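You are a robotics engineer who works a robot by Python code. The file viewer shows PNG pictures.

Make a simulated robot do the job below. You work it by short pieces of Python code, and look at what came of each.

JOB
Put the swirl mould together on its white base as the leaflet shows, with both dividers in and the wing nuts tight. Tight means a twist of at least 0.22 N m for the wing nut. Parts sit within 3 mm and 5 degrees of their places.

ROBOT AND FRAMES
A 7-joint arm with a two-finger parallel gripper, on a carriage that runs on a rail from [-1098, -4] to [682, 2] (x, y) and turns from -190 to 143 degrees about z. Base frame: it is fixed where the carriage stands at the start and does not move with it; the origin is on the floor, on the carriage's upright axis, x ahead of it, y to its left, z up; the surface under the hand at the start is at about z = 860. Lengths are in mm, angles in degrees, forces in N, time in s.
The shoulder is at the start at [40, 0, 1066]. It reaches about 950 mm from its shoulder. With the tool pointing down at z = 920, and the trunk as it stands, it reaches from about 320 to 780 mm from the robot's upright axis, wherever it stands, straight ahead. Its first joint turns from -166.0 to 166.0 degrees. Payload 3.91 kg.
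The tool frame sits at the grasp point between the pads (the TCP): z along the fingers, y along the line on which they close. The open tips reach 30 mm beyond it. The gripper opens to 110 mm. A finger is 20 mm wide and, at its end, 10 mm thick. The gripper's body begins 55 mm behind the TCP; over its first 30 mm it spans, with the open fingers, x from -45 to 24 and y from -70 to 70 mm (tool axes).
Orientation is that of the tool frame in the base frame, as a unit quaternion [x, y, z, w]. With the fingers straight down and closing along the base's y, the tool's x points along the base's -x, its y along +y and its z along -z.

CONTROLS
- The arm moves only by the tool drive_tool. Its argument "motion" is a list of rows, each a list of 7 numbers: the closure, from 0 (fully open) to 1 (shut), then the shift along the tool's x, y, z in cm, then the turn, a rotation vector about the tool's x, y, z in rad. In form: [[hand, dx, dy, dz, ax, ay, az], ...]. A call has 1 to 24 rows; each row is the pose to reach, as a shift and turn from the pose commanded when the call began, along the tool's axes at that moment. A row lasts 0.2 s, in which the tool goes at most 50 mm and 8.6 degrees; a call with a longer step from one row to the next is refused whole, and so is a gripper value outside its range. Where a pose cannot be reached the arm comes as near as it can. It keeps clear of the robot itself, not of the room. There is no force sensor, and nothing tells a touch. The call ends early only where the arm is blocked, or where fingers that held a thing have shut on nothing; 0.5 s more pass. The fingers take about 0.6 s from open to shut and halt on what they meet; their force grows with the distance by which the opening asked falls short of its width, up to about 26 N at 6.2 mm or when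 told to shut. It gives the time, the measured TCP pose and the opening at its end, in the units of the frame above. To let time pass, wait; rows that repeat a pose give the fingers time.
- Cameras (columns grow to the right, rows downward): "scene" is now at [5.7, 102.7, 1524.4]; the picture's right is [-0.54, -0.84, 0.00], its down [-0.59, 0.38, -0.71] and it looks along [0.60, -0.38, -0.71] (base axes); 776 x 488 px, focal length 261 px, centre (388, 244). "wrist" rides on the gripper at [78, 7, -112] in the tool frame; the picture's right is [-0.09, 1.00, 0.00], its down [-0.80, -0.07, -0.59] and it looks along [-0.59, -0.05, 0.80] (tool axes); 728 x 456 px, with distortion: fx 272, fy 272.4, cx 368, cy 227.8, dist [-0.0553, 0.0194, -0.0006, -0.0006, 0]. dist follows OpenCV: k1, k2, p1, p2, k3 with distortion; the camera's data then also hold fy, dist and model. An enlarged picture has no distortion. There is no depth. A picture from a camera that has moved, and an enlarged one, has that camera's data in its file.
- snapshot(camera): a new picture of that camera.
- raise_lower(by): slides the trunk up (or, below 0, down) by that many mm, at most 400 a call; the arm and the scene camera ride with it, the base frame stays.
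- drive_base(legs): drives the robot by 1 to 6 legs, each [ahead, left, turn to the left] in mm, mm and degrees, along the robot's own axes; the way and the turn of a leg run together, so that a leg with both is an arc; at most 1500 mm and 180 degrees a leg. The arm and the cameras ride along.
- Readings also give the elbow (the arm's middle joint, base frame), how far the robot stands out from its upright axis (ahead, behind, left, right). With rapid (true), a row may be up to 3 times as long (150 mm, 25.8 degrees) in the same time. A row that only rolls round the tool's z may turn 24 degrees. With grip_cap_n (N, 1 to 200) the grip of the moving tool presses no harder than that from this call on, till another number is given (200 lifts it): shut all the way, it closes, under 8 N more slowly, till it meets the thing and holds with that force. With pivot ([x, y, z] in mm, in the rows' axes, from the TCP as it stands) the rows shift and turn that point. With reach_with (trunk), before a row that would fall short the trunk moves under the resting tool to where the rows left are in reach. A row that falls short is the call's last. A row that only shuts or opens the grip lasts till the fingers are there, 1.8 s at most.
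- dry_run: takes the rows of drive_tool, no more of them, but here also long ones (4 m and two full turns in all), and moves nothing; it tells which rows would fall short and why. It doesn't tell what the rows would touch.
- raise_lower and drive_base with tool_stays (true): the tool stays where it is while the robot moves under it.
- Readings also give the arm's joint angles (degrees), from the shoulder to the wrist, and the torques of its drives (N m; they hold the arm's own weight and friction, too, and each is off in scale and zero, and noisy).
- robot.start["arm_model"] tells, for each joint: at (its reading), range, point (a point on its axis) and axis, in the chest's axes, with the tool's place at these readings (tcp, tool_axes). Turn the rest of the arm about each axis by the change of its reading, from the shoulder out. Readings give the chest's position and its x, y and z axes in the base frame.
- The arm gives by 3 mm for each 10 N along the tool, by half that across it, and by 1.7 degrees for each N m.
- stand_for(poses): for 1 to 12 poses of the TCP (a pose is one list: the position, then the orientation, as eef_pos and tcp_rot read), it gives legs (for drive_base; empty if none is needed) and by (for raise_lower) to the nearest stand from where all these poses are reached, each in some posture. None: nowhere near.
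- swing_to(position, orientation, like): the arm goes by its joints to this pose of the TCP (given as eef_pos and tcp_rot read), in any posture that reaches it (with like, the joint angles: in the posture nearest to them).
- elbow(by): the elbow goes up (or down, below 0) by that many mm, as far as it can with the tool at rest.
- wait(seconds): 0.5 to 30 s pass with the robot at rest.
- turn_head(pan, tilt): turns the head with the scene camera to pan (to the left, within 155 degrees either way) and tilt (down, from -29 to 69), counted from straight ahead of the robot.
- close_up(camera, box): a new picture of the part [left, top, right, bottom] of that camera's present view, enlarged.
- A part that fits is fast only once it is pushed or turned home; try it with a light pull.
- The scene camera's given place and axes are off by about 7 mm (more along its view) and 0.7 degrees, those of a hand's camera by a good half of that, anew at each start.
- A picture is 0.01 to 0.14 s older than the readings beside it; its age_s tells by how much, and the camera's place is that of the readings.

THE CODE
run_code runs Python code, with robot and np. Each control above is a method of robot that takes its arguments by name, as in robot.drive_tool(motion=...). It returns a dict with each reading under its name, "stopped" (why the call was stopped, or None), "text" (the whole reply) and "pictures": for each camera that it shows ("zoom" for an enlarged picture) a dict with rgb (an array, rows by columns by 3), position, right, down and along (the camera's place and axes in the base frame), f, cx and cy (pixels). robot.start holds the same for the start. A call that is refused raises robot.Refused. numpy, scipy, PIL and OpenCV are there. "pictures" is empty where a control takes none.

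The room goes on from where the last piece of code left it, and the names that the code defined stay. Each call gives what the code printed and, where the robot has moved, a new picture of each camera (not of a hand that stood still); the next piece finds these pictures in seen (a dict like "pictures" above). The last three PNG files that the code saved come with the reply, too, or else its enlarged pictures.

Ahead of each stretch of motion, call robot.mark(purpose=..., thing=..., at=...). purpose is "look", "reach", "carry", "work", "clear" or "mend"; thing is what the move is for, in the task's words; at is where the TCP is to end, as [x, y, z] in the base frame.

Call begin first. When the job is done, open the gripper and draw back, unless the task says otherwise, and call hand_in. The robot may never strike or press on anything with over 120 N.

Request:
begin()

```text
The code runs in /workdir/runs/start0.
t: 0.0
eef_pos: [145.6, -410.9, 1215.5]
tcp_rot: [0.0, 1.0, 0.0, 0.0]
grip_width: 109.9
joint angles: [76.1, 4.0, 0.7, 95.4, -0.1, 80.6, -75.3]
joint torques: [-1.29, -12.48, -0.1, -8.08, 0.02, 0.08, -0.15]
elbow: [55.4, -64.0, 1441.8]
trunk travel left (down, up): [-511.0, 79.0]
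robot x, y, heading: [0.3, -0.2, 0.1]
stands out: [892.0, 1308.0, 238.0, 482.0]
chest position: [-0.6, 0.7, 1065.5]
chest axes: [[1.0, 0.0, 0.0], [0.0, 1.0, 0.0], [0.0, 0.0, 1.0]]
head pan, tilt: [-32.8, 44.9]
at 0 s; pictures: scene, wrist
```

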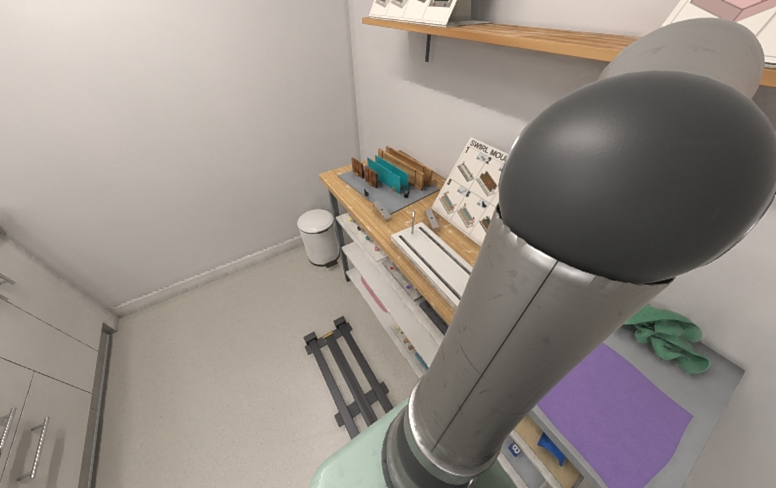

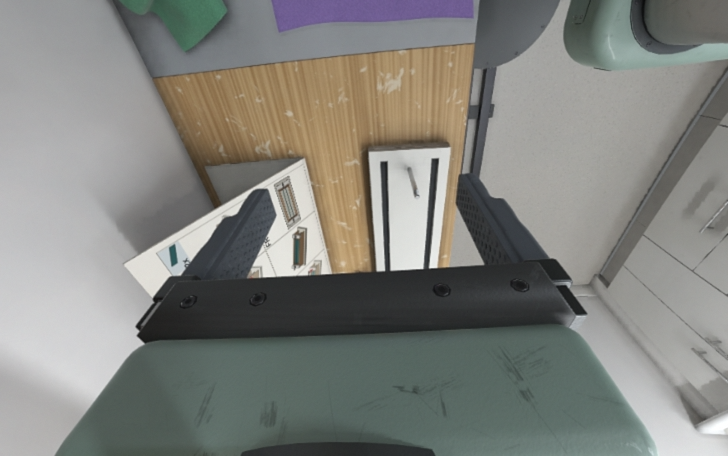

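```python
import json
s=robot.start
for k,v in s.items():
    if k not in('pictures',): print(k, v)
for c,p in s['pictures'].items():
    print(c,{k:v for k,v in p.items() if k!='rgb'})
r1=robot.close_up(camera='scene',box=[320,130,460,230])
r2=robot.close_up(camera='scene',box=[420,125,540,250])
r3=robot.close_up(camera='wrist',box=[120,140,360,300])
```

```text
stopped None
text t: 0.0
eef_pos: [145.6, -410.9, 1215.5]
tcp_rot: [0.0, 1.0, 0.0, 0.0]
grip_width: 109.9
joint angles: [76.1, 4.0, 0.7, 95.4, -0.1, 80.6, -75.3]
joint torques: [-1.29, -12.48, -0.1, -8.08, 0.02, 0.08, -0.15]
elbow: [55.4, -64.0, 1441.8]
trunk travel left (down, up): [-511.0, 79.0]
robot x, y, heading: [0.3, -0.2, 0.1]
stands out: [892.0, 1308.0, 238.0, 482.0]
chest position: [-0.6, 0.7, 1065.5]
chest axes: [[1.0, 0.0, 0.0], [0.0, 1.0, 0.0], [0.0, 0.0, 1.0]]
head pan, tilt: [-32.8, 44.9]
t 0.0
eef_pos [145.6, -410.9, 1215.5]
tcp_rot [0.0, 1.0, 0.0, 0.0]
grip_width 109.9
joint angles [76.1, 4.0, 0.7, 95.4, -0.1, 80.6, -75.3]
joint torques [-1.29, -12.48, -0.1, -8.08, 0.02, 0.08, -0.15]
elbow [55.4, -64.0, 1441.8]
trunk travel left (down, up) [-511.0, 79.0]
robot x, y, heading [0.3, -0.2, 0.1]
stands out [892.0, 1308.0, 238.0, 482.0]
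chest position [-0.6, 0.7, 1065.5]
chest axes [[1.0, 0.0, 0.0], [0.0, 1.0, 0.0], [0.0, 0.0, 1.0]]
head pan, tilt [-32.8, 44.9]
arm_model {'at': [76.07, 4.0, 0.74, 95.37, -0.06, 80.62, -75.32], 'range': [[-164.0, 164.0], [-84.0, 118.0], [-147.0, 147.0], [2.0, 147.0], [-164.0, 164.0], [-115.0, 115.0], [-172.0, 172.0]], 'point': [[40.0, 0.0, -160.0], [40.0, 0.0, 0.0], [41.9, -7.7, 113.7], [55.9, -62.2, 376.4], [86.2, -178.1, 395.0], [147.4, -411.8, 355.1], [147.4, -411.8, 285.1]], 'axis': [[0.0, 0.0, -1.0], [0.9706, 0.2407, 0.0], [0.0168, -0.0677, 0.9976], [0.9674, 0.2532, 0.0009], [0.25, -0.9545, -0.1628], [0.9674, 0.2534, -0.0001], [-0.0001, -0.0001, -1.0]], 'slides': [False, False, False, False, False, False, False], 'tcp': [147.4, -411.8, 150.1], 'tool_axes': [[-1.0, 0.0001, 0.0001], [0.0001, 1.0, -0.0001], [-0.0001, -0.0001, -1.0]]}
scene {'position': array([   5.7,  102.7, 1524.4]), 'right': array([-0.542 , -0.8404,  0.    ]), 'down': array([-0.5932,  0.3826, -0.7084]), 'along': array([ 0.5953, -0.3839, -0.7058]), 'f': 260.9, 'cx': 388.0, 'cy': 244.0, 'age_s': 0.017}
wrist {'position': array([  69.1, -404.7, 1327.4]), 'right': array([ 8.690e-02,  9.962e-01, -4.000e-04]), 'down': array([ 0.8004, -0.0696,  0.5954]), 'along': array([ 0.5931, -0.0521, -0.8034]), 'f': 272.0, 'cx': 368.0, 'cy': 227.8, 'fy': 272.4, 'dist': array([-0.0553,  0.0194, -0.0006, -0.0006,  0.    ]), 'model': 'radial', 'age_s': 0.048}
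at 0 s; pictures: 002_zoom.png, 003_zoom.png, 004_zoom.png
```

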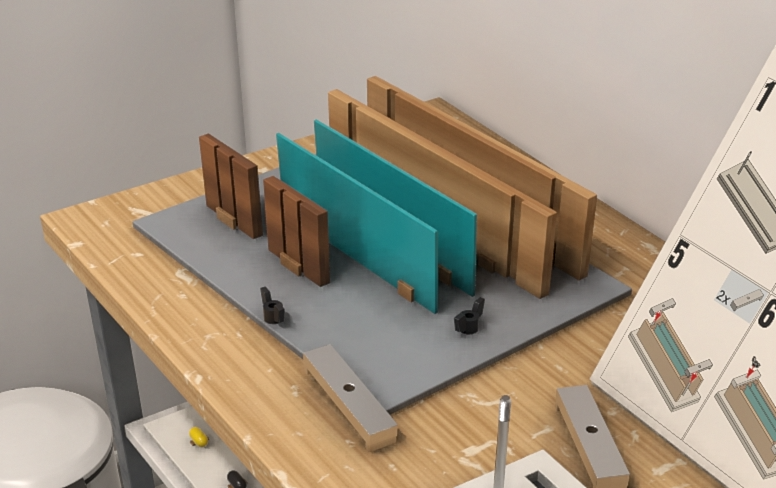

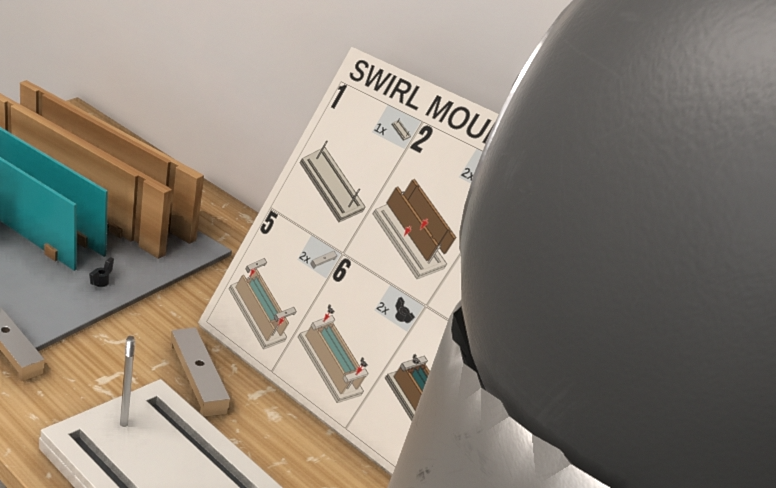

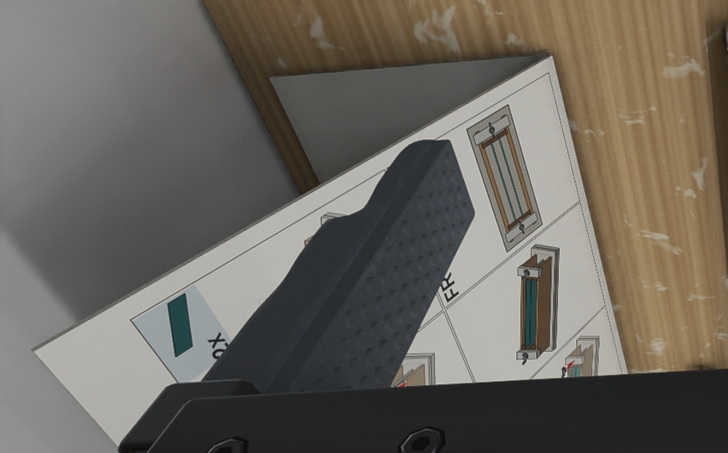

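```python
import cv2, os
from scipy.spatial.transform import Rotation as Rot
from PIL import Image
np.set_printoptions(precision=1,suppress=True,linewidth=160)
def ray(p,uv):
    uv=np.array(uv,float)
    fy=p.get('fy',p['f'])
    if p.get('dist') is not None:
        K=np.array([[p['f'],0,p['cx']],[0,fy,p['cy']],[0,0,1]])
        x,y=cv2.undistortPoints(uv.reshape(1,1,2),K,np.array(p['dist'])).ravel()
    else:
        x=(uv[0]-p['cx'])/p['f']; y=(uv[1]-p['cy'])/fy
    d=np.array(p['along'])+x*np.array(p['right'])+y*np.array(p['down'])
    return np.array(p['position'],float),d/np.linalg.norm(d)
def bp(p,uv,z):
    o,d=ray(p,uv); return o+d*(z-o[2])/d[2]
def proj(p,P):
    P=np.atleast_2d(np.array(P,float))-p['position']
    X=P@p['right'];Y=P@p['down'];Z=P@p['along']
    x=X/Z;y=Y/Z
    if p.get('dist') is not None:
        k1,k2,p1,p2,k3=p['dist'];r2=x*x+y*y
        g=1+k1*r2+k2*r2*r2+k3*r2**3
        x,y=x*g+2*p1*x*y+p2*(r2+2*x*x),y*g+p1*(r2+2*y*y)+2*p2*x*y
    return np.c_[p['cx']+p['f']*x,p['cy']+p.get('fy',p['f'])*y]
def tri(obs):
    A=np.zeros((3,3));b=np.zeros(3);rs=[]
    for p,uv in obs:
        o,d=ray(p,uv);M=np.eye(3)-np.outer(d,d);A+=M;b+=M@o;rs.append((o,d))
    X=np.linalg.solve(A,b)
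    return X,[round(float(np.linalg.norm(np.cross(X-o,d))),1) for o,d in rs]
def meta(p): return {k:v for k,v in p.items() if k!='rgb'}
Z1=r1['pictures']['zoom'];Z2=r2['pictures']['zoom'];Z3=r3['pictures']['zoom']
print(meta(Z1),Z1['rgb'].shape);print(meta(Z3))
for n,uv in dict(mat1=(133,226),mat2=(632,292),mat3=(385,415),tablecorner=(41,217),end1=(254,238),end2=(320,285),div1=(436,312),div2=(474,294),side1=(541,297),side2=(582,279),nut1=(273,320),nut2=(466,331),bar1=(385,447),).items():
    print(n,bp(Z1,uv,860))
for n,uv in dict(b1=(40,428),b2=(161,380),rod=(125,425)).items(): print(n,bp(Z2,uv,880))
for n,uv in dict(leaf=(200,323),leaf2=(390,470),bar2=(217,414)).items(): print(n,bp(Z2,uv,860))
W0=s['pictures']['wrist'];S0=s['pictures']['scene']
for n,uv in dict(b1=(369,151),b2=(450,147),rod=(409,168)).items(): print(n,bp(W0,uv,880))
print(bp(W0,(304,158),860), bp(W0,(465,150),860),bp(W0,(155,80),860))
r4=robot.close_up(camera='wrist',box=[330,130,490,280])
r5=robot.close_up(camera='scene',box=[370,200,500,310])
print(os.listdir('.'))
```

```text
{'position': array([   5.7,  102.7, 1524.4]), 'right': array([-0.5, -0.8,  0. ]), 'down': array([-0.6,  0.4, -0.7]), 'along': array([ 0.6, -0.4, -0.7]), 'f': 1273.2, 'cx': 378.2, 'cy': 556.3, 'age_s': 0.017} (488, 776, 3)
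{'position': array([  69.1, -404.7, 1327.4]), 'right': array([ 0.1,  1. , -0. ]), 'down': array([ 0.8, -0.1,  0.6]), 'along': array([ 0.6, -0.1, -0.8]), 'f': 745.3, 'cx': 726.5, 'cy': 248.2, 'age_s': 0.048}
mat1 [1092.1 -306.2  860. ]
mat2 [ 731.5 -647.4  860. ]
mat3 [ 703.  -353.7  860. ]
tablecorner [1158.3 -235.6  860. ]
end1 [1006.6 -396.9  860. ]
end2 [ 899.6 -408.6  860. ]
div1 [ 803.8 -474.9  860. ]
div2 [ 808.8 -521.5  860. ]
side1 [ 771.  -570.9  860. ]
side2 [ 774.  -622.2  860. ]
nut1 [ 873.5 -343.2  860. ]
nut2 [ 764.5 -480.6  860. ]
bar1 [ 668.4 -331.2  860. ]
b1 [ 584.1 -282.7  880. ]
b2 [ 577.6 -420.   880. ]
rod [ 544.6 -351.6  880. ]
leaf [ 647.5 -530.   860. ]
leaf2 [ 380.2 -533.9  860. ]
bar2 [ 525.5 -450.3  860. ]
b1 [ 238.  -417.9  880. ]
b2 [ 242.3 -280.7  880. ]
rod [ 274.9 -350.1  880. ]
[ 248.  -536.5  860. ] [ 257.6 -247.8  860. ] [  99.4 -741.7  860. ]
['now.json', '.link', '.new', '.mark', '.shown', 'printed.txt', 'pics']
at 0 s; pictures: 005_zoom.png, 006_zoom.png
```

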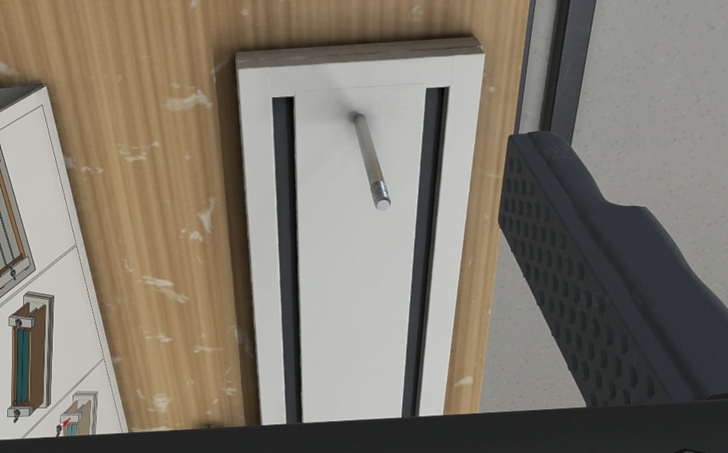

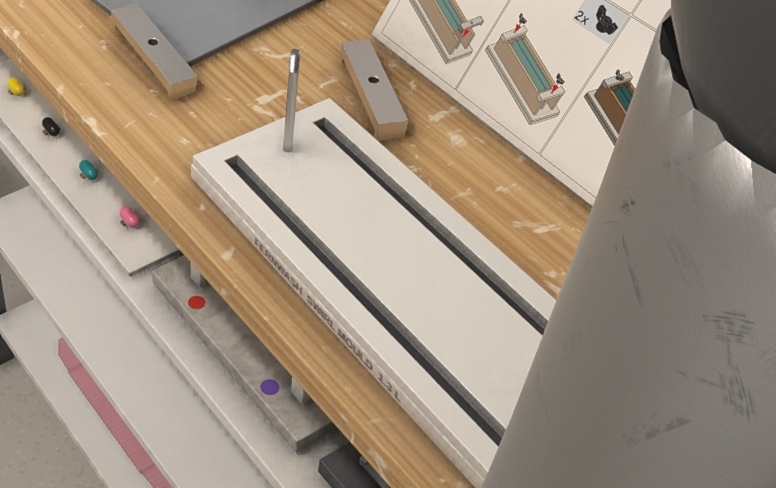

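```python
import time
np.set_printoptions(precision=2,suppress=True,linewidth=160)
def mosaic(cam,box,scale=6):
    W,H=(776,488) if cam=='scene' else (728,456)
    tw,th=W/scale,H/scale
    l,t,r,b=box
    nx=max(1,int(np.ceil((r-l-6)/(tw-6))));ny=max(1,int(np.ceil((b-t-6)/(th-6))))
    xs=np.linspace(l,r-tw,nx) if nx>1 else [(l+r-tw)/2]
    ys=np.linspace(t,b-th,ny) if ny>1 else [(t+b-th)/2]
    tiles=[]
    for y in ys:
        for x in xs:
            x=min(max(x,0),W-tw);y=min(max(y,0),H-th)
            tiles.append(robot.close_up(camera=cam,box=[int(round(x)),int(round(y)),int(round(x+tw)),int(round(y+th))])['pictures']['zoom'])
    f=(260.9 if cam=='scene' else 272.0)*scale
    x0=min((0-p['cx'])/p['f'] for p in tiles);x1=max((p['rgb'].shape[1]-1-p['cx'])/p['f'] for p in tiles)
    y0=min((0-p['cy'])/p['f'] for p in tiles);y1=max((p['rgb'].shape[0]-1-p['cy'])/p['f'] for p in tiles)
    w=int((x1-x0)*f);h=int((y1-y0)*f);cx=-x0*f;cy=-y0*f
    acc=np.zeros((h,w,3),np.float32);ws=np.zeros((h,w),np.float32)
    for p in tiles:
        k=f/p['f'];M=np.array([[k,0,cx-k*p['cx']],[0,k,cy-k*p['cy']]])
        hh,ww=p['rgb'].shape[:2]
        m=np.minimum.outer(np.minimum(np.arange(hh),np.arange(hh)[::-1]),np.minimum(np.arange(ww),np.arange(ww)[::-1])).astype(np.float32)
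        m=np.clip(m-1,0,30)
        mw=cv2.warpAffine(m,M,(w,h))
        acc+=cv2.warpAffine(p['rgb'].astype(np.float32),M,(w,h),flags=cv2.INTER_CUBIC,borderMode=cv2.BORDER_REPLICATE)*mw[...,None];ws+=mw
    rgb=np.clip(acc/np.maximum(ws,1e-3)[...,None],0,255).astype(np.uint8)
    p=tiles[0]
    return dict(rgb=rgb,f=f,cx=cx,cy=cy,position=p['position'],right=p['right'],down=p['down'],along=p['along'],cam=cam,state=dict(ST))
ST={}
def upd(r,show=True):
    for k,v in r.items():
        if k not in('pictures','text','arm_model'): ST[k]=v
    if show: print('t',ST['t'],'pos',ST['eef_pos'],'rot',ST['tcp_rot'],'grip',ST['grip_width'],'q',ST['joint angles'],'tau',ST['joint torques'],'stopped',r.get('stopped'))
    return r
upd(s)
def save(p,name): Image.fromarray(p['rgb'] if isinstance(p,dict) else p).save(name)
t0=time.time()
SA=mosaic('scene',[315,130,510,310]);print(SA['rgb'].shape,time.time()-t0)
WA=mosaic('wrist',[230,60,560,285]);print(WA['rgb'].shape,time.time()-t0)
SAshelf=mosaic('scene',[350,0,480,80])
save(SAshelf,'SAshelf.png');save(SA,'SA.png');save(WA,'WA.png')
print(robot.stand_for(poses=[[275,-350,990,0,1,0,0],[545,-350,990,0,1,0,0],[410,-305,1120,0,1,0,0],[900,-620,950,0,1,0,0],[1050,-400,950,0,1,0,0],[560,-460,890,0,1,0,0]])['text'])
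```

```text
t 0.0 pos [145.6, -410.9, 1215.5] rot [0.0, 1.0, 0.0, 0.0] grip 109.9 q [76.1, 4.0, 0.7, 95.4, -0.1, 80.6, -75.3] tau [-1.29, -12.48, -0.1, -8.08, 0.02, 0.08, -0.15] stopped None
(1079, 1177, 3) 7.0295023918151855
(1393, 2062, 3) 21.131661891937256
legs: [[686.5, 2.5, 0.0]]
by: 0.0
at 0 s; pictures: scene, wrist, SAshelf.png, SA.png
```

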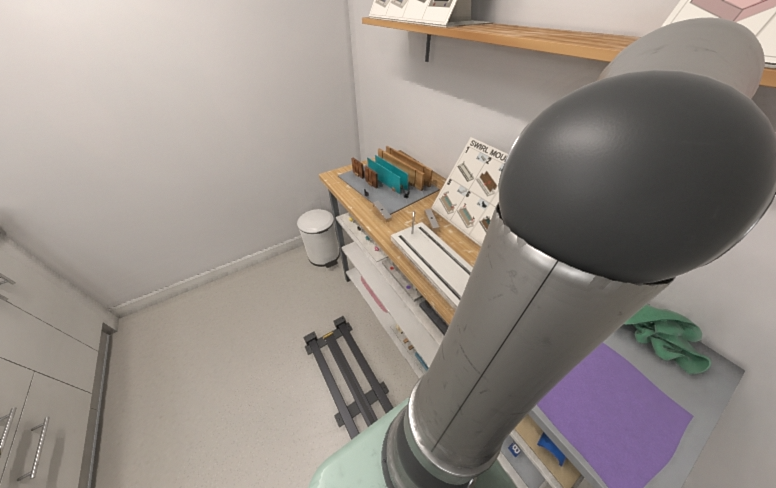

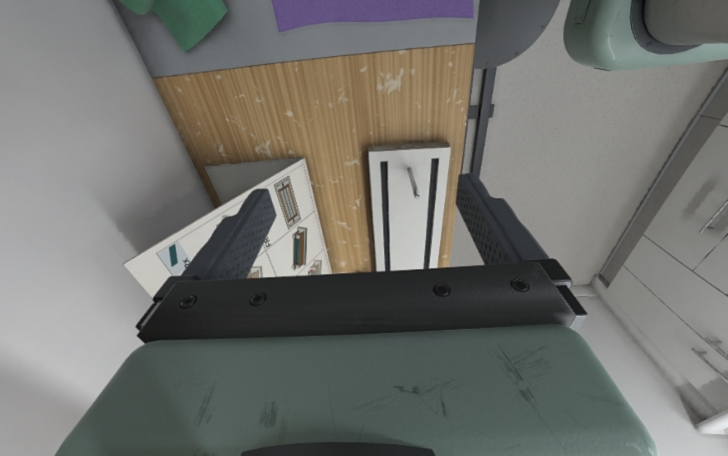

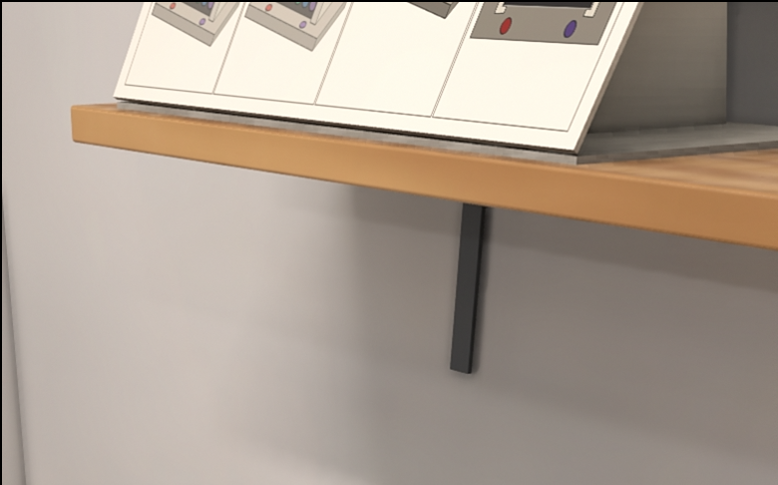

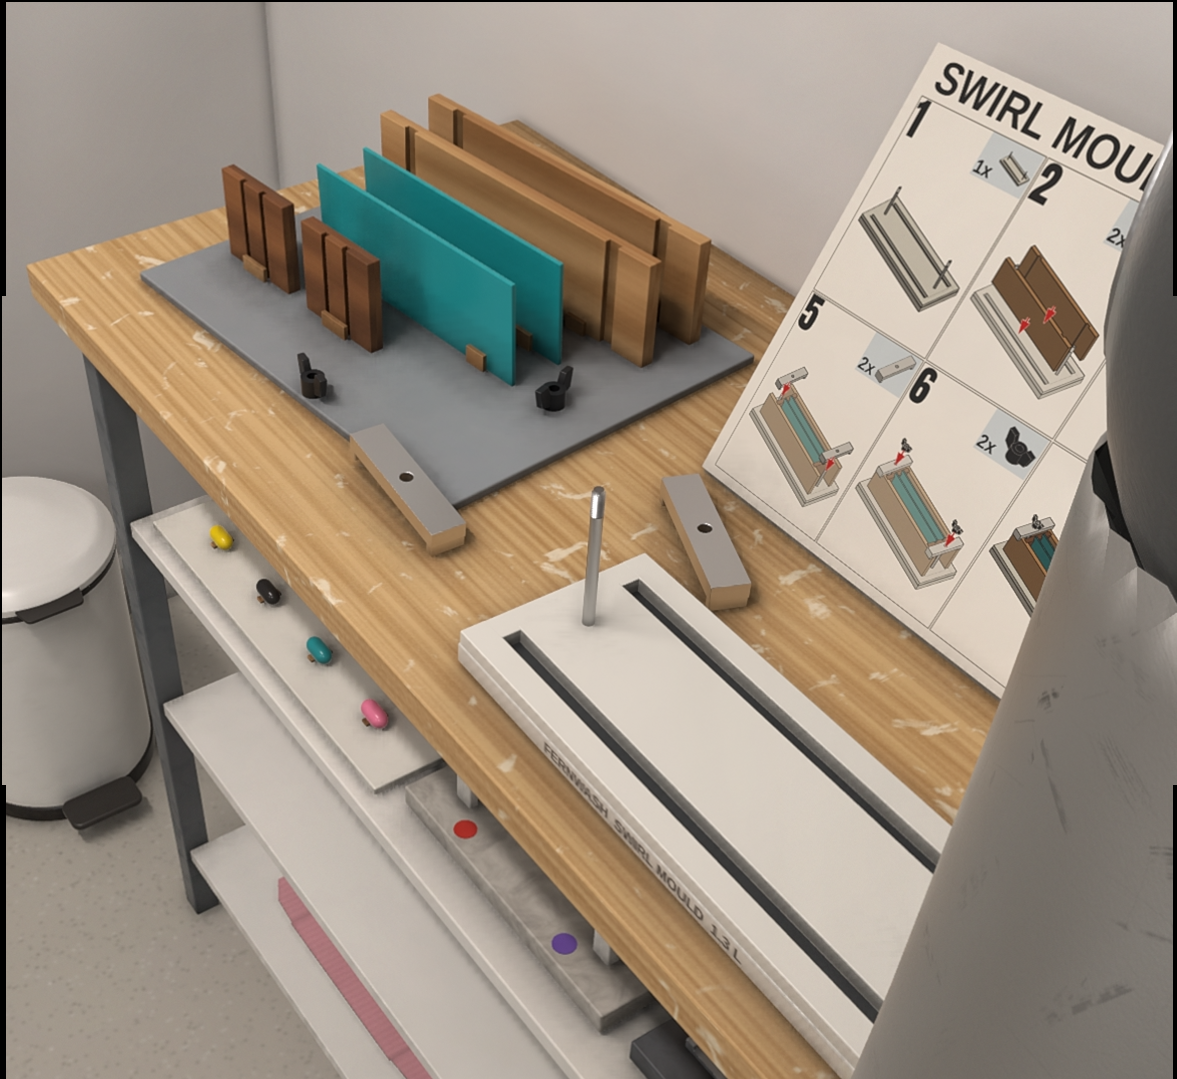

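```python
robot.mark(purpose='reach',thing='long side in the rack',at=[820,-410,1215])
r=upd(robot.drive_base(legs=[[390,0,0]]));print(r['text'])
WB=mosaic('wrist',[190,0,500,285])
save(WB,'WB.png')
```

```text
t 2.7 pos [538.6, -411.0, 1215.3] rot [0.0, 1.0, 0.0, 0.0] grip 109.9 q [76.1, 4.0, 0.7, 95.4, -0.1, 80.6, -75.3] tau [-0.59, -12.8, -0.17, -8.21, 0.0, -0.02, -0.07] stopped None
t: 2.7
eef_pos: [538.6, -411.0, 1215.3]
tcp_rot: [0.0, 1.0, 0.0, 0.0]
grip_width: 109.9
joint angles: [76.1, 4.0, 0.7, 95.4, -0.1, 80.6, -75.3]
joint torques: [-0.59, -12.8, -0.17, -8.21, 0.0, -0.02, -0.07]
elbow: [446.2, -62.6, 1440.9]
trunk travel left (down, up): [-511.0, 79.0]
robot x, y, heading: [392.0, -2.9, -0.1]
stands out: [501.0, 1700.0, 238.0, 482.0]
chest position: [390.7, 0.9, 1065.5]
chest axes: [[1.0, 0.0, 0.0], [0.0, 1.0, -0.0001], [0.0, 0.0001, 1.0]]
head pan, tilt: [-32.8, 44.9]
at 3 s; pictures: scene, wrist, WB.png
```

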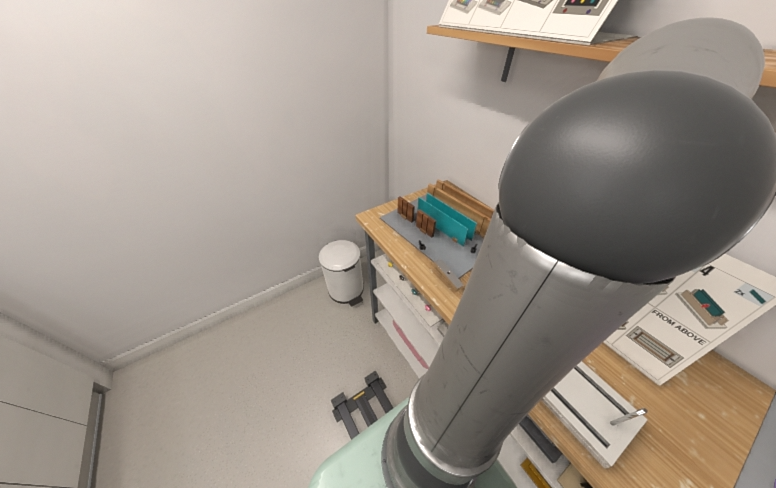

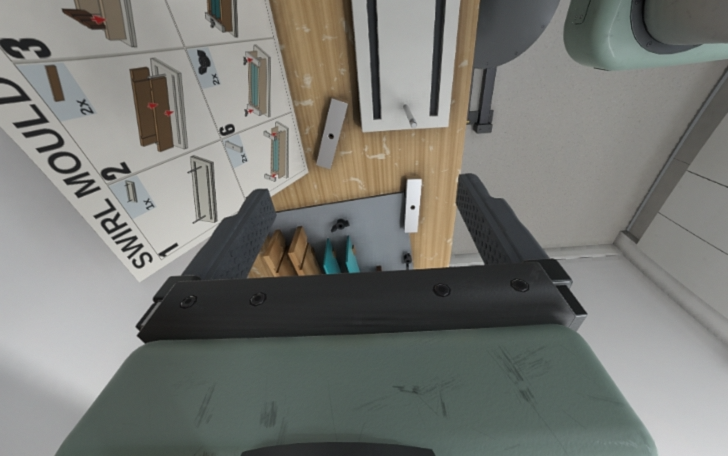

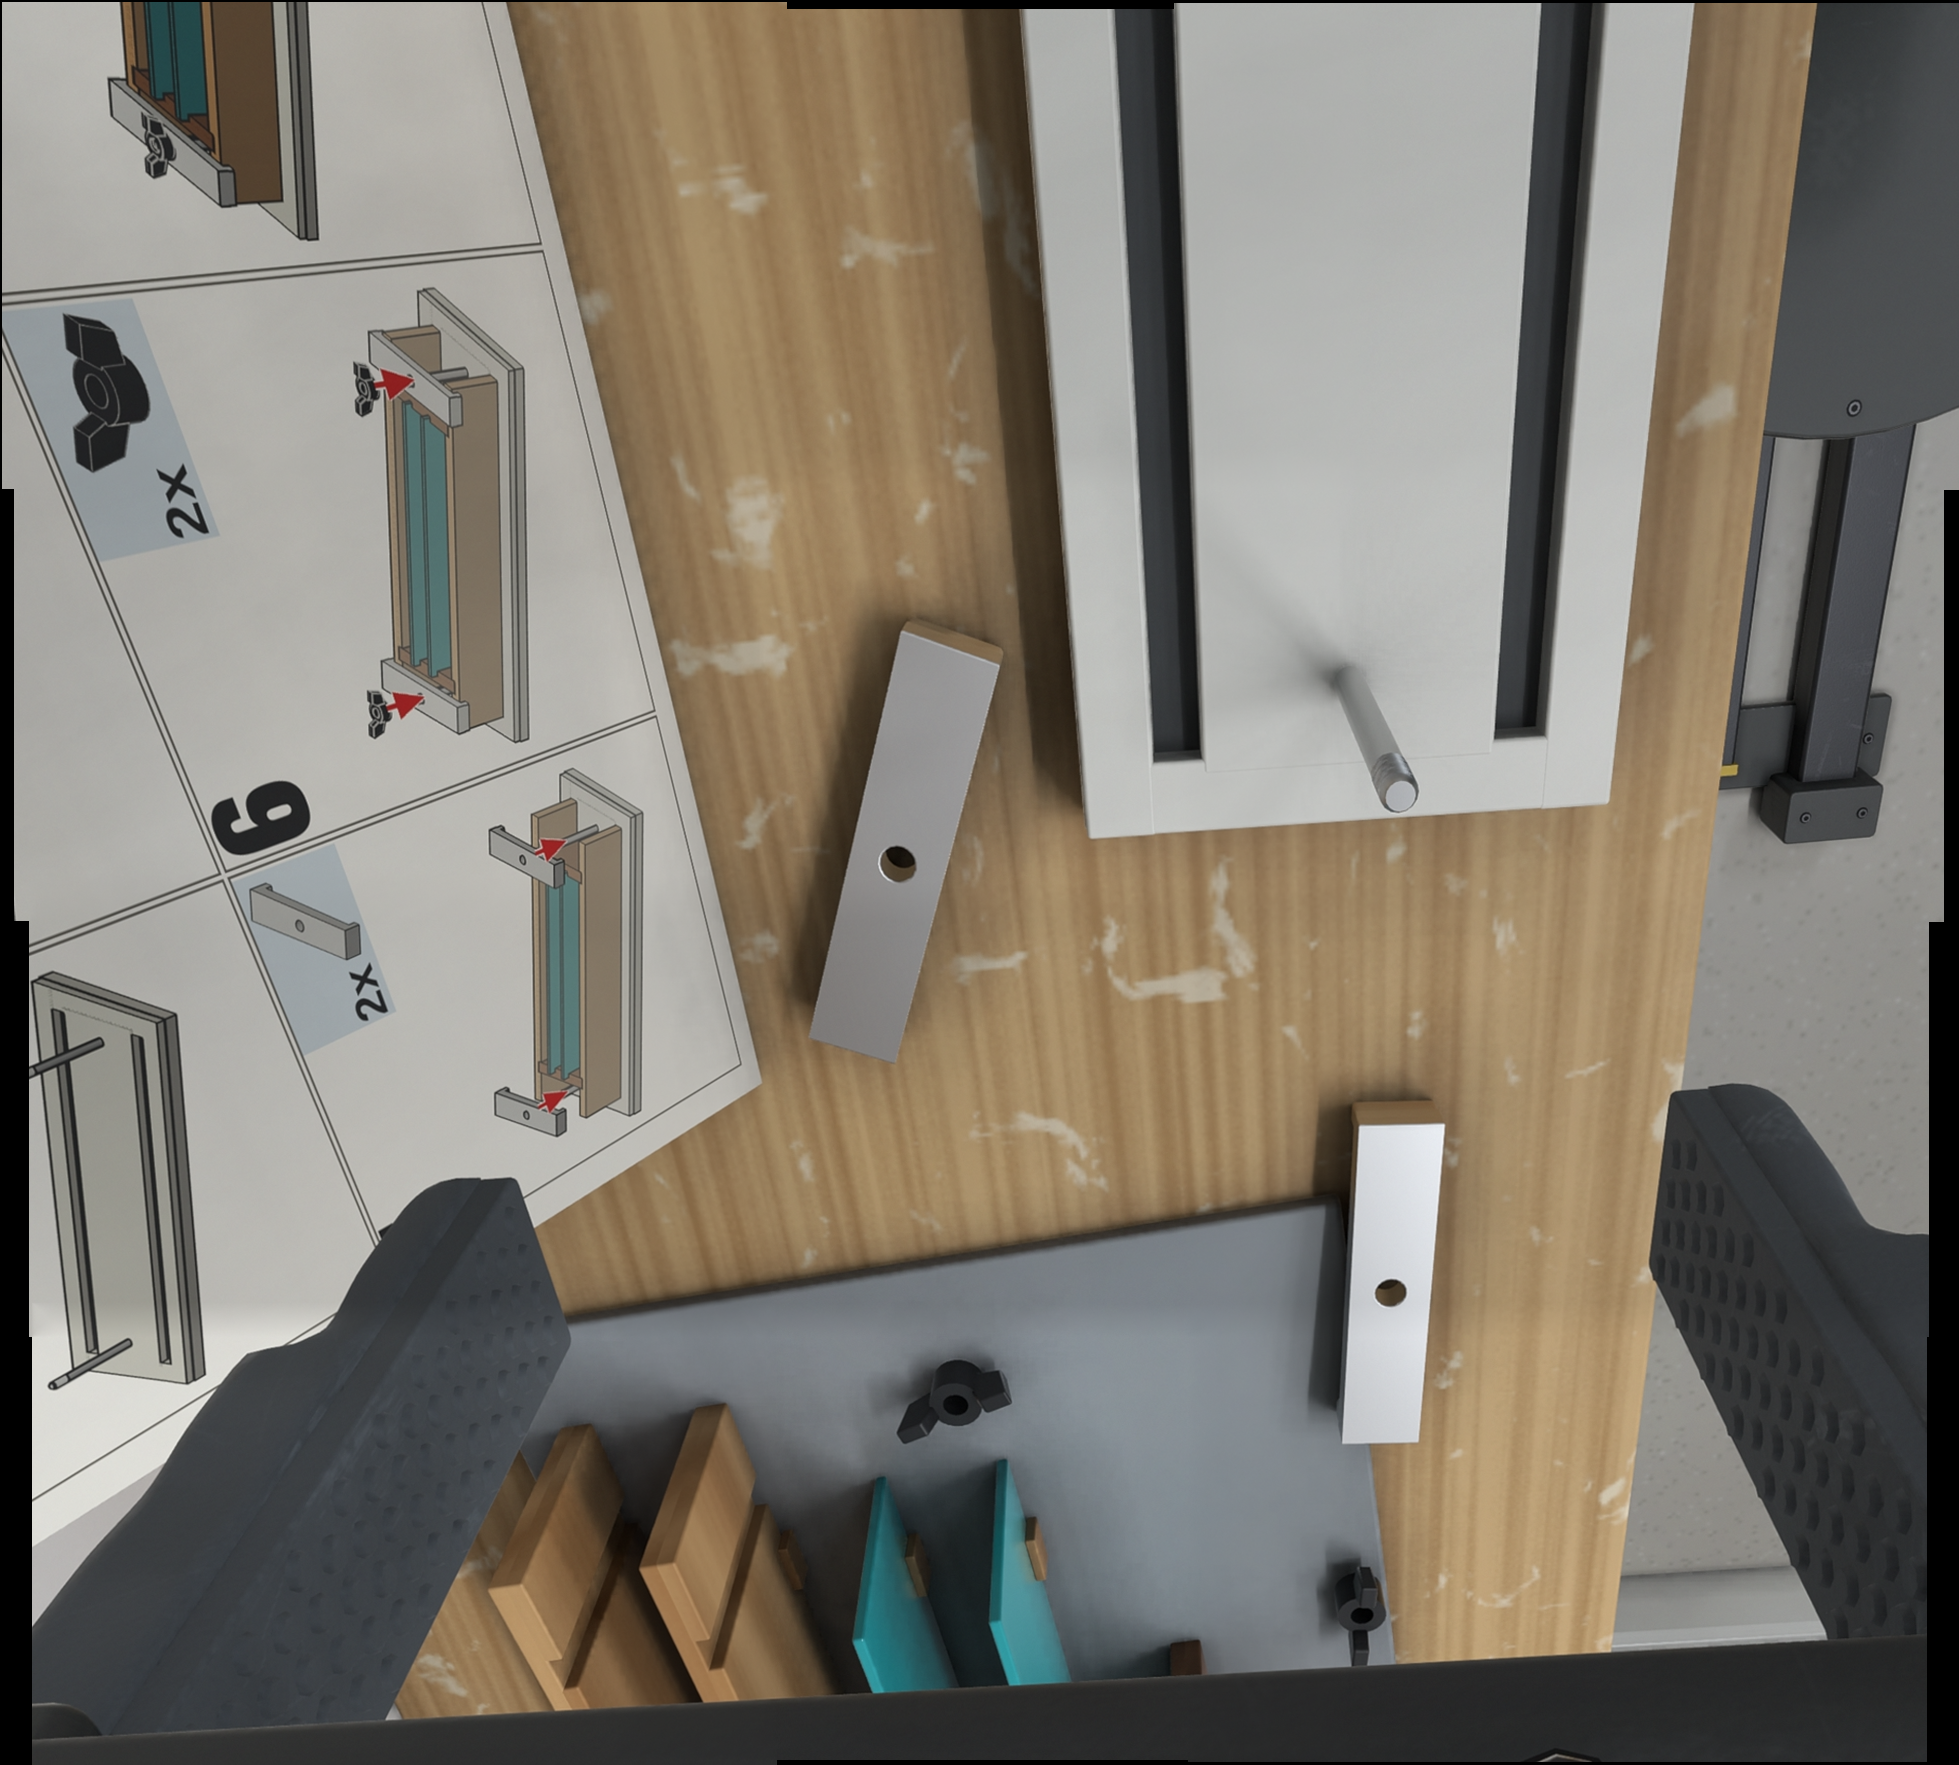

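```python
SB1=mosaic('scene',[375,170,510,300]);SB2=mosaic('scene',[540,250,776,475])
WB2=mosaic('wrist',[0,0,240,240],scale=4)
SBshelf=mosaic('scene',[415,5,544,86])
save(SB1,'SB1.png');save(SB2,'SB2.png');save(np.ascontiguousarray(np.rot90(WB2['rgb'],-1)),'WB2.png')
print(meta(SB1));print(meta(WB));print(meta(WA))
```

```text
{'f': 1565.3999999999999, 'cx': 77.9957183816502, 'cy': 444.33622172666446, 'position': array([ 397. ,  103.9, 1524.4]), 'right': array([-0.54, -0.84,  0.  ]), 'down': array([-0.59,  0.38, -0.71]), 'along': array([ 0.6 , -0.38, -0.71]), 'cam': 'scene', 'state': {'stopped': None, 't': 2.7, 'eef_pos': [538.6, -411.0, 1215.3], 'tcp_rot': [0.0, 1.0, 0.0, 0.0], 'grip_width': 109.9, 'joint angles': [76.1, 4.0, 0.7, 95.4, -0.1, 80.6, -75.3], 'joint torques': [-0.59, -12.8, -0.17, -8.21, 0.0, -0.02, -0.07], 'elbow': [446.2, -62.6, 1440.9], 'trunk travel left (down, up)': [-511.0, 79.0], 'robot x, y, heading': [392.0, -2.9, -0.1], 'stands out': [501.0, 1700.0, 238.0, 482.0], 'chest position': [390.7, 0.9, 1065.5], 'chest axes': [[1.0, 0.0, 0.0], [0.0, 1.0, -0.0001], [0.0, 0.0001, 1.0]], 'head pan, tilt': [-32.8, 44.9]}}
{'f': 1632.0, 'cx': 1121.7224397690316, 'cy': 1415.6925731731599, 'position': array([ 460.9, -402.8, 1328.7]), 'right': array([0.09, 1.  , 0.  ]), 'down': array([ 0.8 , -0.07,  0.59]), 'along': array([ 0.59, -0.05, -0.8 ]), 'cam': 'wrist', 'state': {'stopped': None, 't': 2.7, 'eef_pos': [538.6, -411.0, 1215.3], 'tcp_rot': [0.0, 1.0, 0.0, 0.0], 'grip_width': 109.9, 'joint angles': [76.1, 4.0, 0.7, 95.4, -0.1, 80.6, -75.3], 'joint torques': [-0.59, -12.8, -0.17, -8.21, 0.0, -0.02, -0.07], 'elbow': [446.2, -62.6, 1440.9], 'trunk travel left (down, up)': [-511.0, 79.0], 'robot x, y, heading': [392.0, -2.9, -0.1], 'stands out': [501.0, 1700.0,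 238.0, 482.0], 'chest position': [390.7, 0.9, 1065.5], 'chest axes': [[1.0, 0.0, 0.0], [0.0, 1.0, -0.0001], [0.0, 0.0001, 1.0]], 'head pan, tilt': [-32.8, 44.9]}}
{'f': 1632.0, 'cx': 861.262830482115, 'cy': 1040.6289126583108, 'position': array([  69.1, -404.7, 1327.4]), 'right': array([ 0.09,  1.  , -0.  ]), 'down': array([ 0.8 , -0.07,  0.6 ]), 'along': array([ 0.59, -0.05, -0.8 ]), 'cam': 'wrist', 'state': {'stopped': None, 't': 0.0, 'eef_pos': [145.6, -410.9, 1215.5], 'tcp_rot': [0.0, 1.0, 0.0, 0.0], 'grip_width': 109.9, 'joint angles': [76.1, 4.0, 0.7, 95.4, -0.1, 80.6, -75.3], 'joint torques': [-1.29, -12.48, -0.1, -8.08, 0.02, 0.08, -0.15], 'elbow': [55.4, -64.0, 1441.8], 'trunk travel left (down, up)': [-511.0, 79.0], 'robot x, y, heading': [0.3, -0.2, 0.1], 'stands out': [892.0, 1308.0, 238.0, 482.0], 'chest position': [-0.6, 0.7, 1065.5], 'chest axes': [[1.0, 0.0, 0.0], [0.0, 1.0, 0.0], [0.0, 0.0, 1.0]], 'head pan, tilt': [-32.8, 44.9]}}
at 3 s; pictures: SB1.png, SB2.png, WB2.png
```

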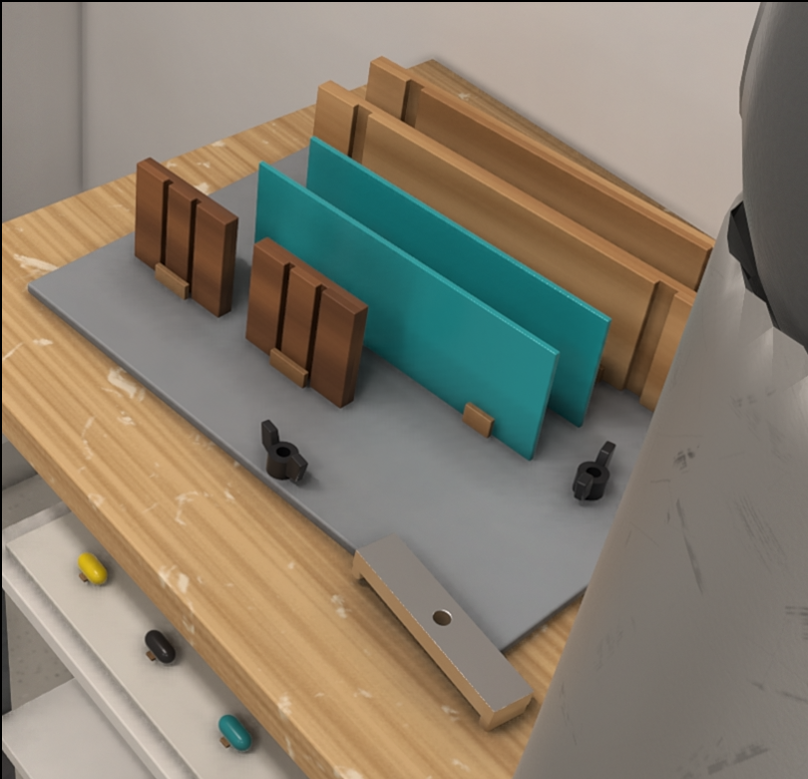

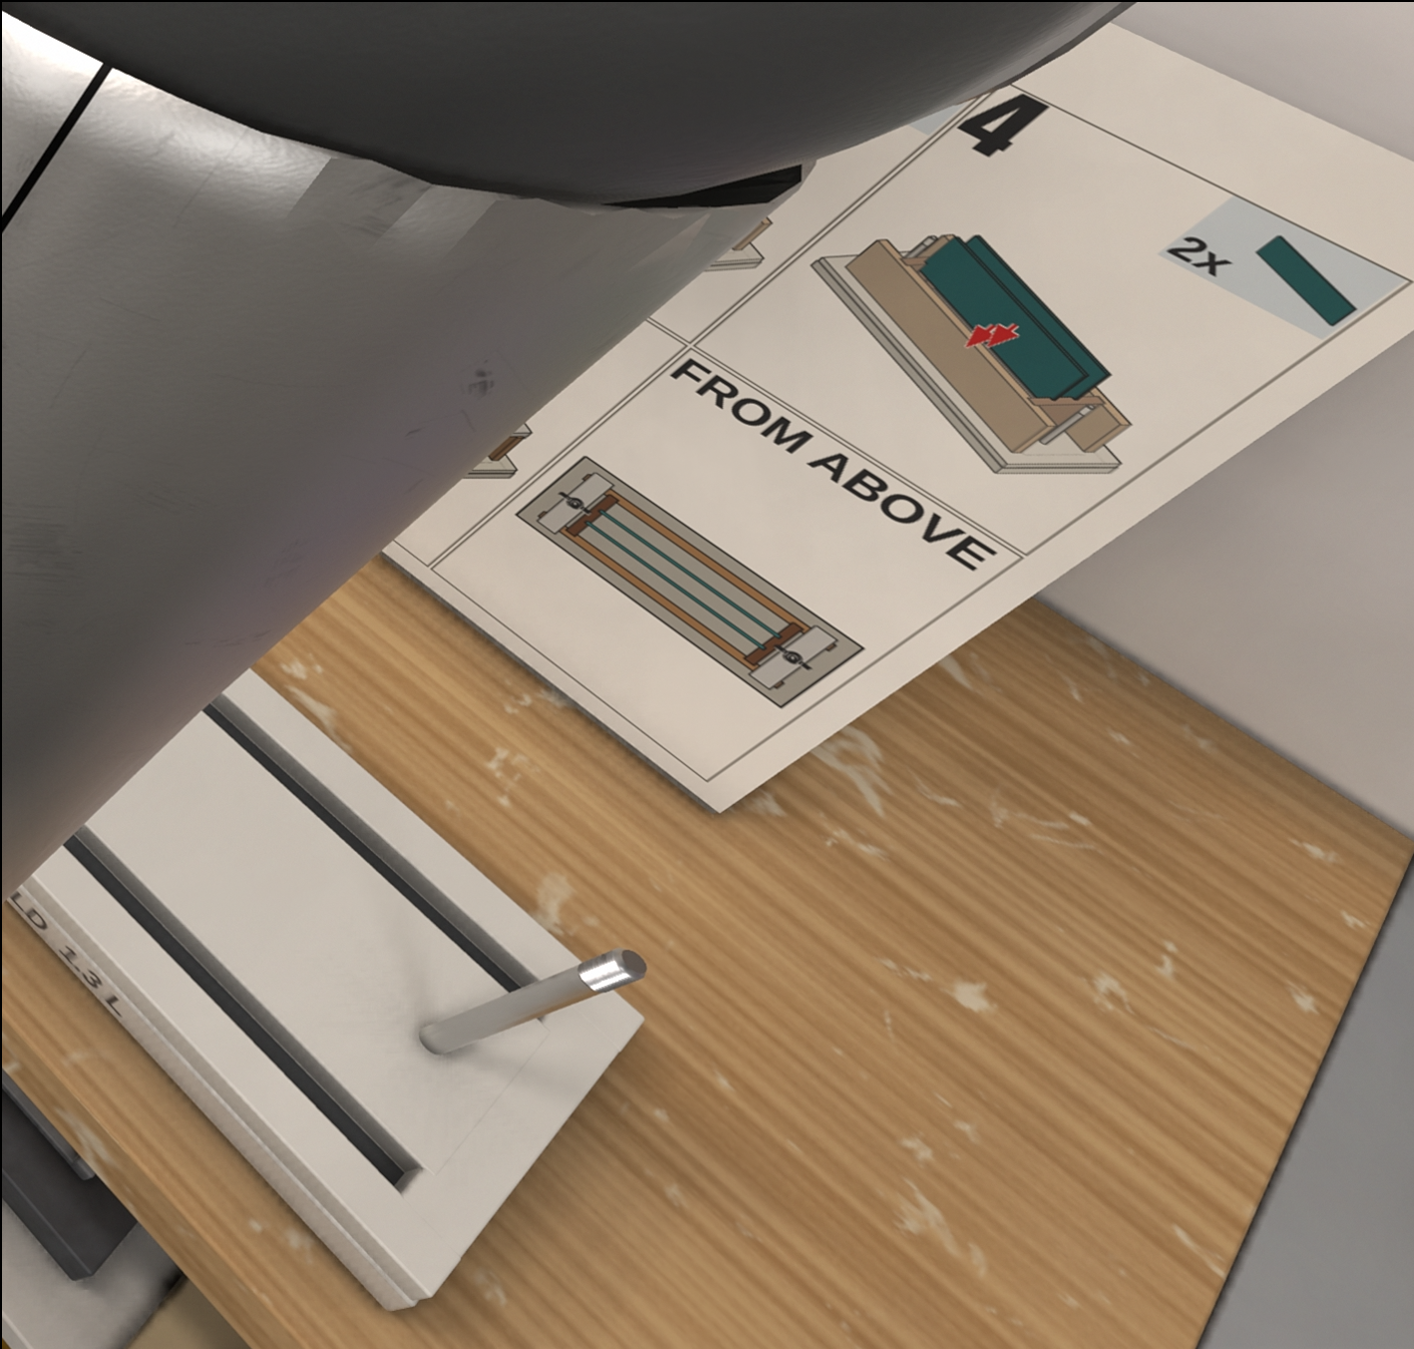

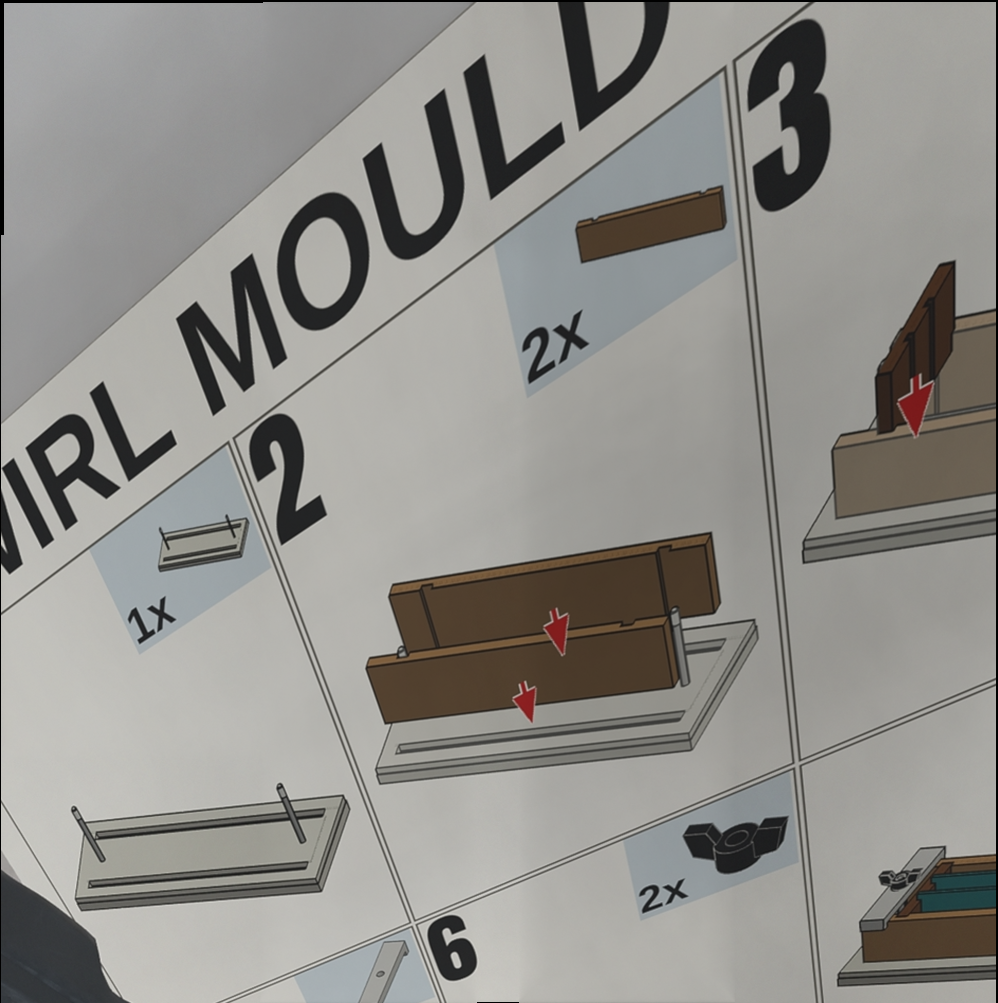

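```python
def crop(p,box,k=3,name='c.png',pts=None,grid=True):
    l,t,r_,b=[int(v) for v in box]
    im=p['rgb']; 
    pad=400
    im=cv2.copyMakeBorder(im,pad,pad,pad,pad,cv2.BORDER_CONSTANT)
    c=cv2.resize(im[t+pad:b+pad,l+pad:r_+pad],None,fx=k,fy=k,interpolation=cv2.INTER_CUBIC)
    if pts is not None:
        for u,v in pts: cv2.drawMarker(c,(int(round((u-l+.5)*k-.5)),int(round((v-t+.5)*k-.5))),(255,0,0),cv2.MARKER_CROSS,9,1)
    if name: save(c,name)
    return c
print(tri([(S0,(362,23.5)),(seen['scene'],(427,34))]))
print(tri([(S0,(427,62)),(seen['scene'],(503,81))]))
print(tri([(SA,(938,43)),(seen['wrist'],(140,283))]))
save(WA,'WA.png')
```

```text
(array([1153.98, -519.77, 1419.22]), [1.7, 1.7])
(array([1019.74, -746.32, 1296.07]), [3.0, 3.0])
(array([ 691.9 , -722.57, 1097.1 ]), [3.5, 3.5])
at 3 s; pictures: none, as the robot has not moved
```

```python
r=upd(robot.drive_base(legs=[[280,0,0]]));print(r['text'])
SC0=mosaic('scene',[430,200,560,330])
robot.mark(purpose='look',thing='mould base and parts',at=ST['eef_pos'])
r=upd(robot.turn_head(pan=-100,tilt=48))
WC=mosaic('wrist',[190,0,480,260])
SC=mosaic('scene',[390,150,600,330])
save(WC,'WC.png');save(SC,'SC.png')
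```

```text
t 4.7 pos [817.3, -410.8, 1216.6] rot [0.0, 1.0, 0.0, 0.0] grip 109.9 q [76.1, 4.0, 0.7, 95.4, -0.1, 80.6, -75.3] tau [-0.46, -12.28, 0.13, -7.9, 0.13, 0.05, -0.21] stopped None
t: 4.7
eef_pos: [817.3, -410.8, 1216.6]
tcp_rot: [0.0, 1.0, 0.0, 0.0]
grip_width: 109.9
joint angles: [76.1, 4.0, 0.7, 95.4, -0.1, 80.6, -75.3]
joint torques: [-0.46, -12.28, 0.13, -7.9, 0.13, 0.05, -0.21]
elbow: [726.1, -60.9, 1443.3]
trunk travel left (down, up): [-511.0, 79.0]
robot x, y, heading: [671.2, 5.3, 0.1]
stands out: [222.0, 1979.0, 237.0, 482.0]
chest position: [669.7, 1.7, 1066.1]
chest axes: [[1.0, 0.0, 0.0001], [0.0, 1.0, 0.0003], [-0.0001, -0.0003, 1.0]]
head pan, tilt: [-32.8, 44.9]
t 6.5 pos [818.0, -409.8, 1216.3] rot [0.0, 1.0, 0.0, 0.0] grip 109.9 q [76.1, 4.0, 0.7, 95.4, -0.1, 80.6, -75.3] tau [-0.63, -12.39, 0.16, -7.93, 0.02, 0.06, -0.08] stopped None
at 6 s; pictures: scene, wrist, WC.png, SC.png
```

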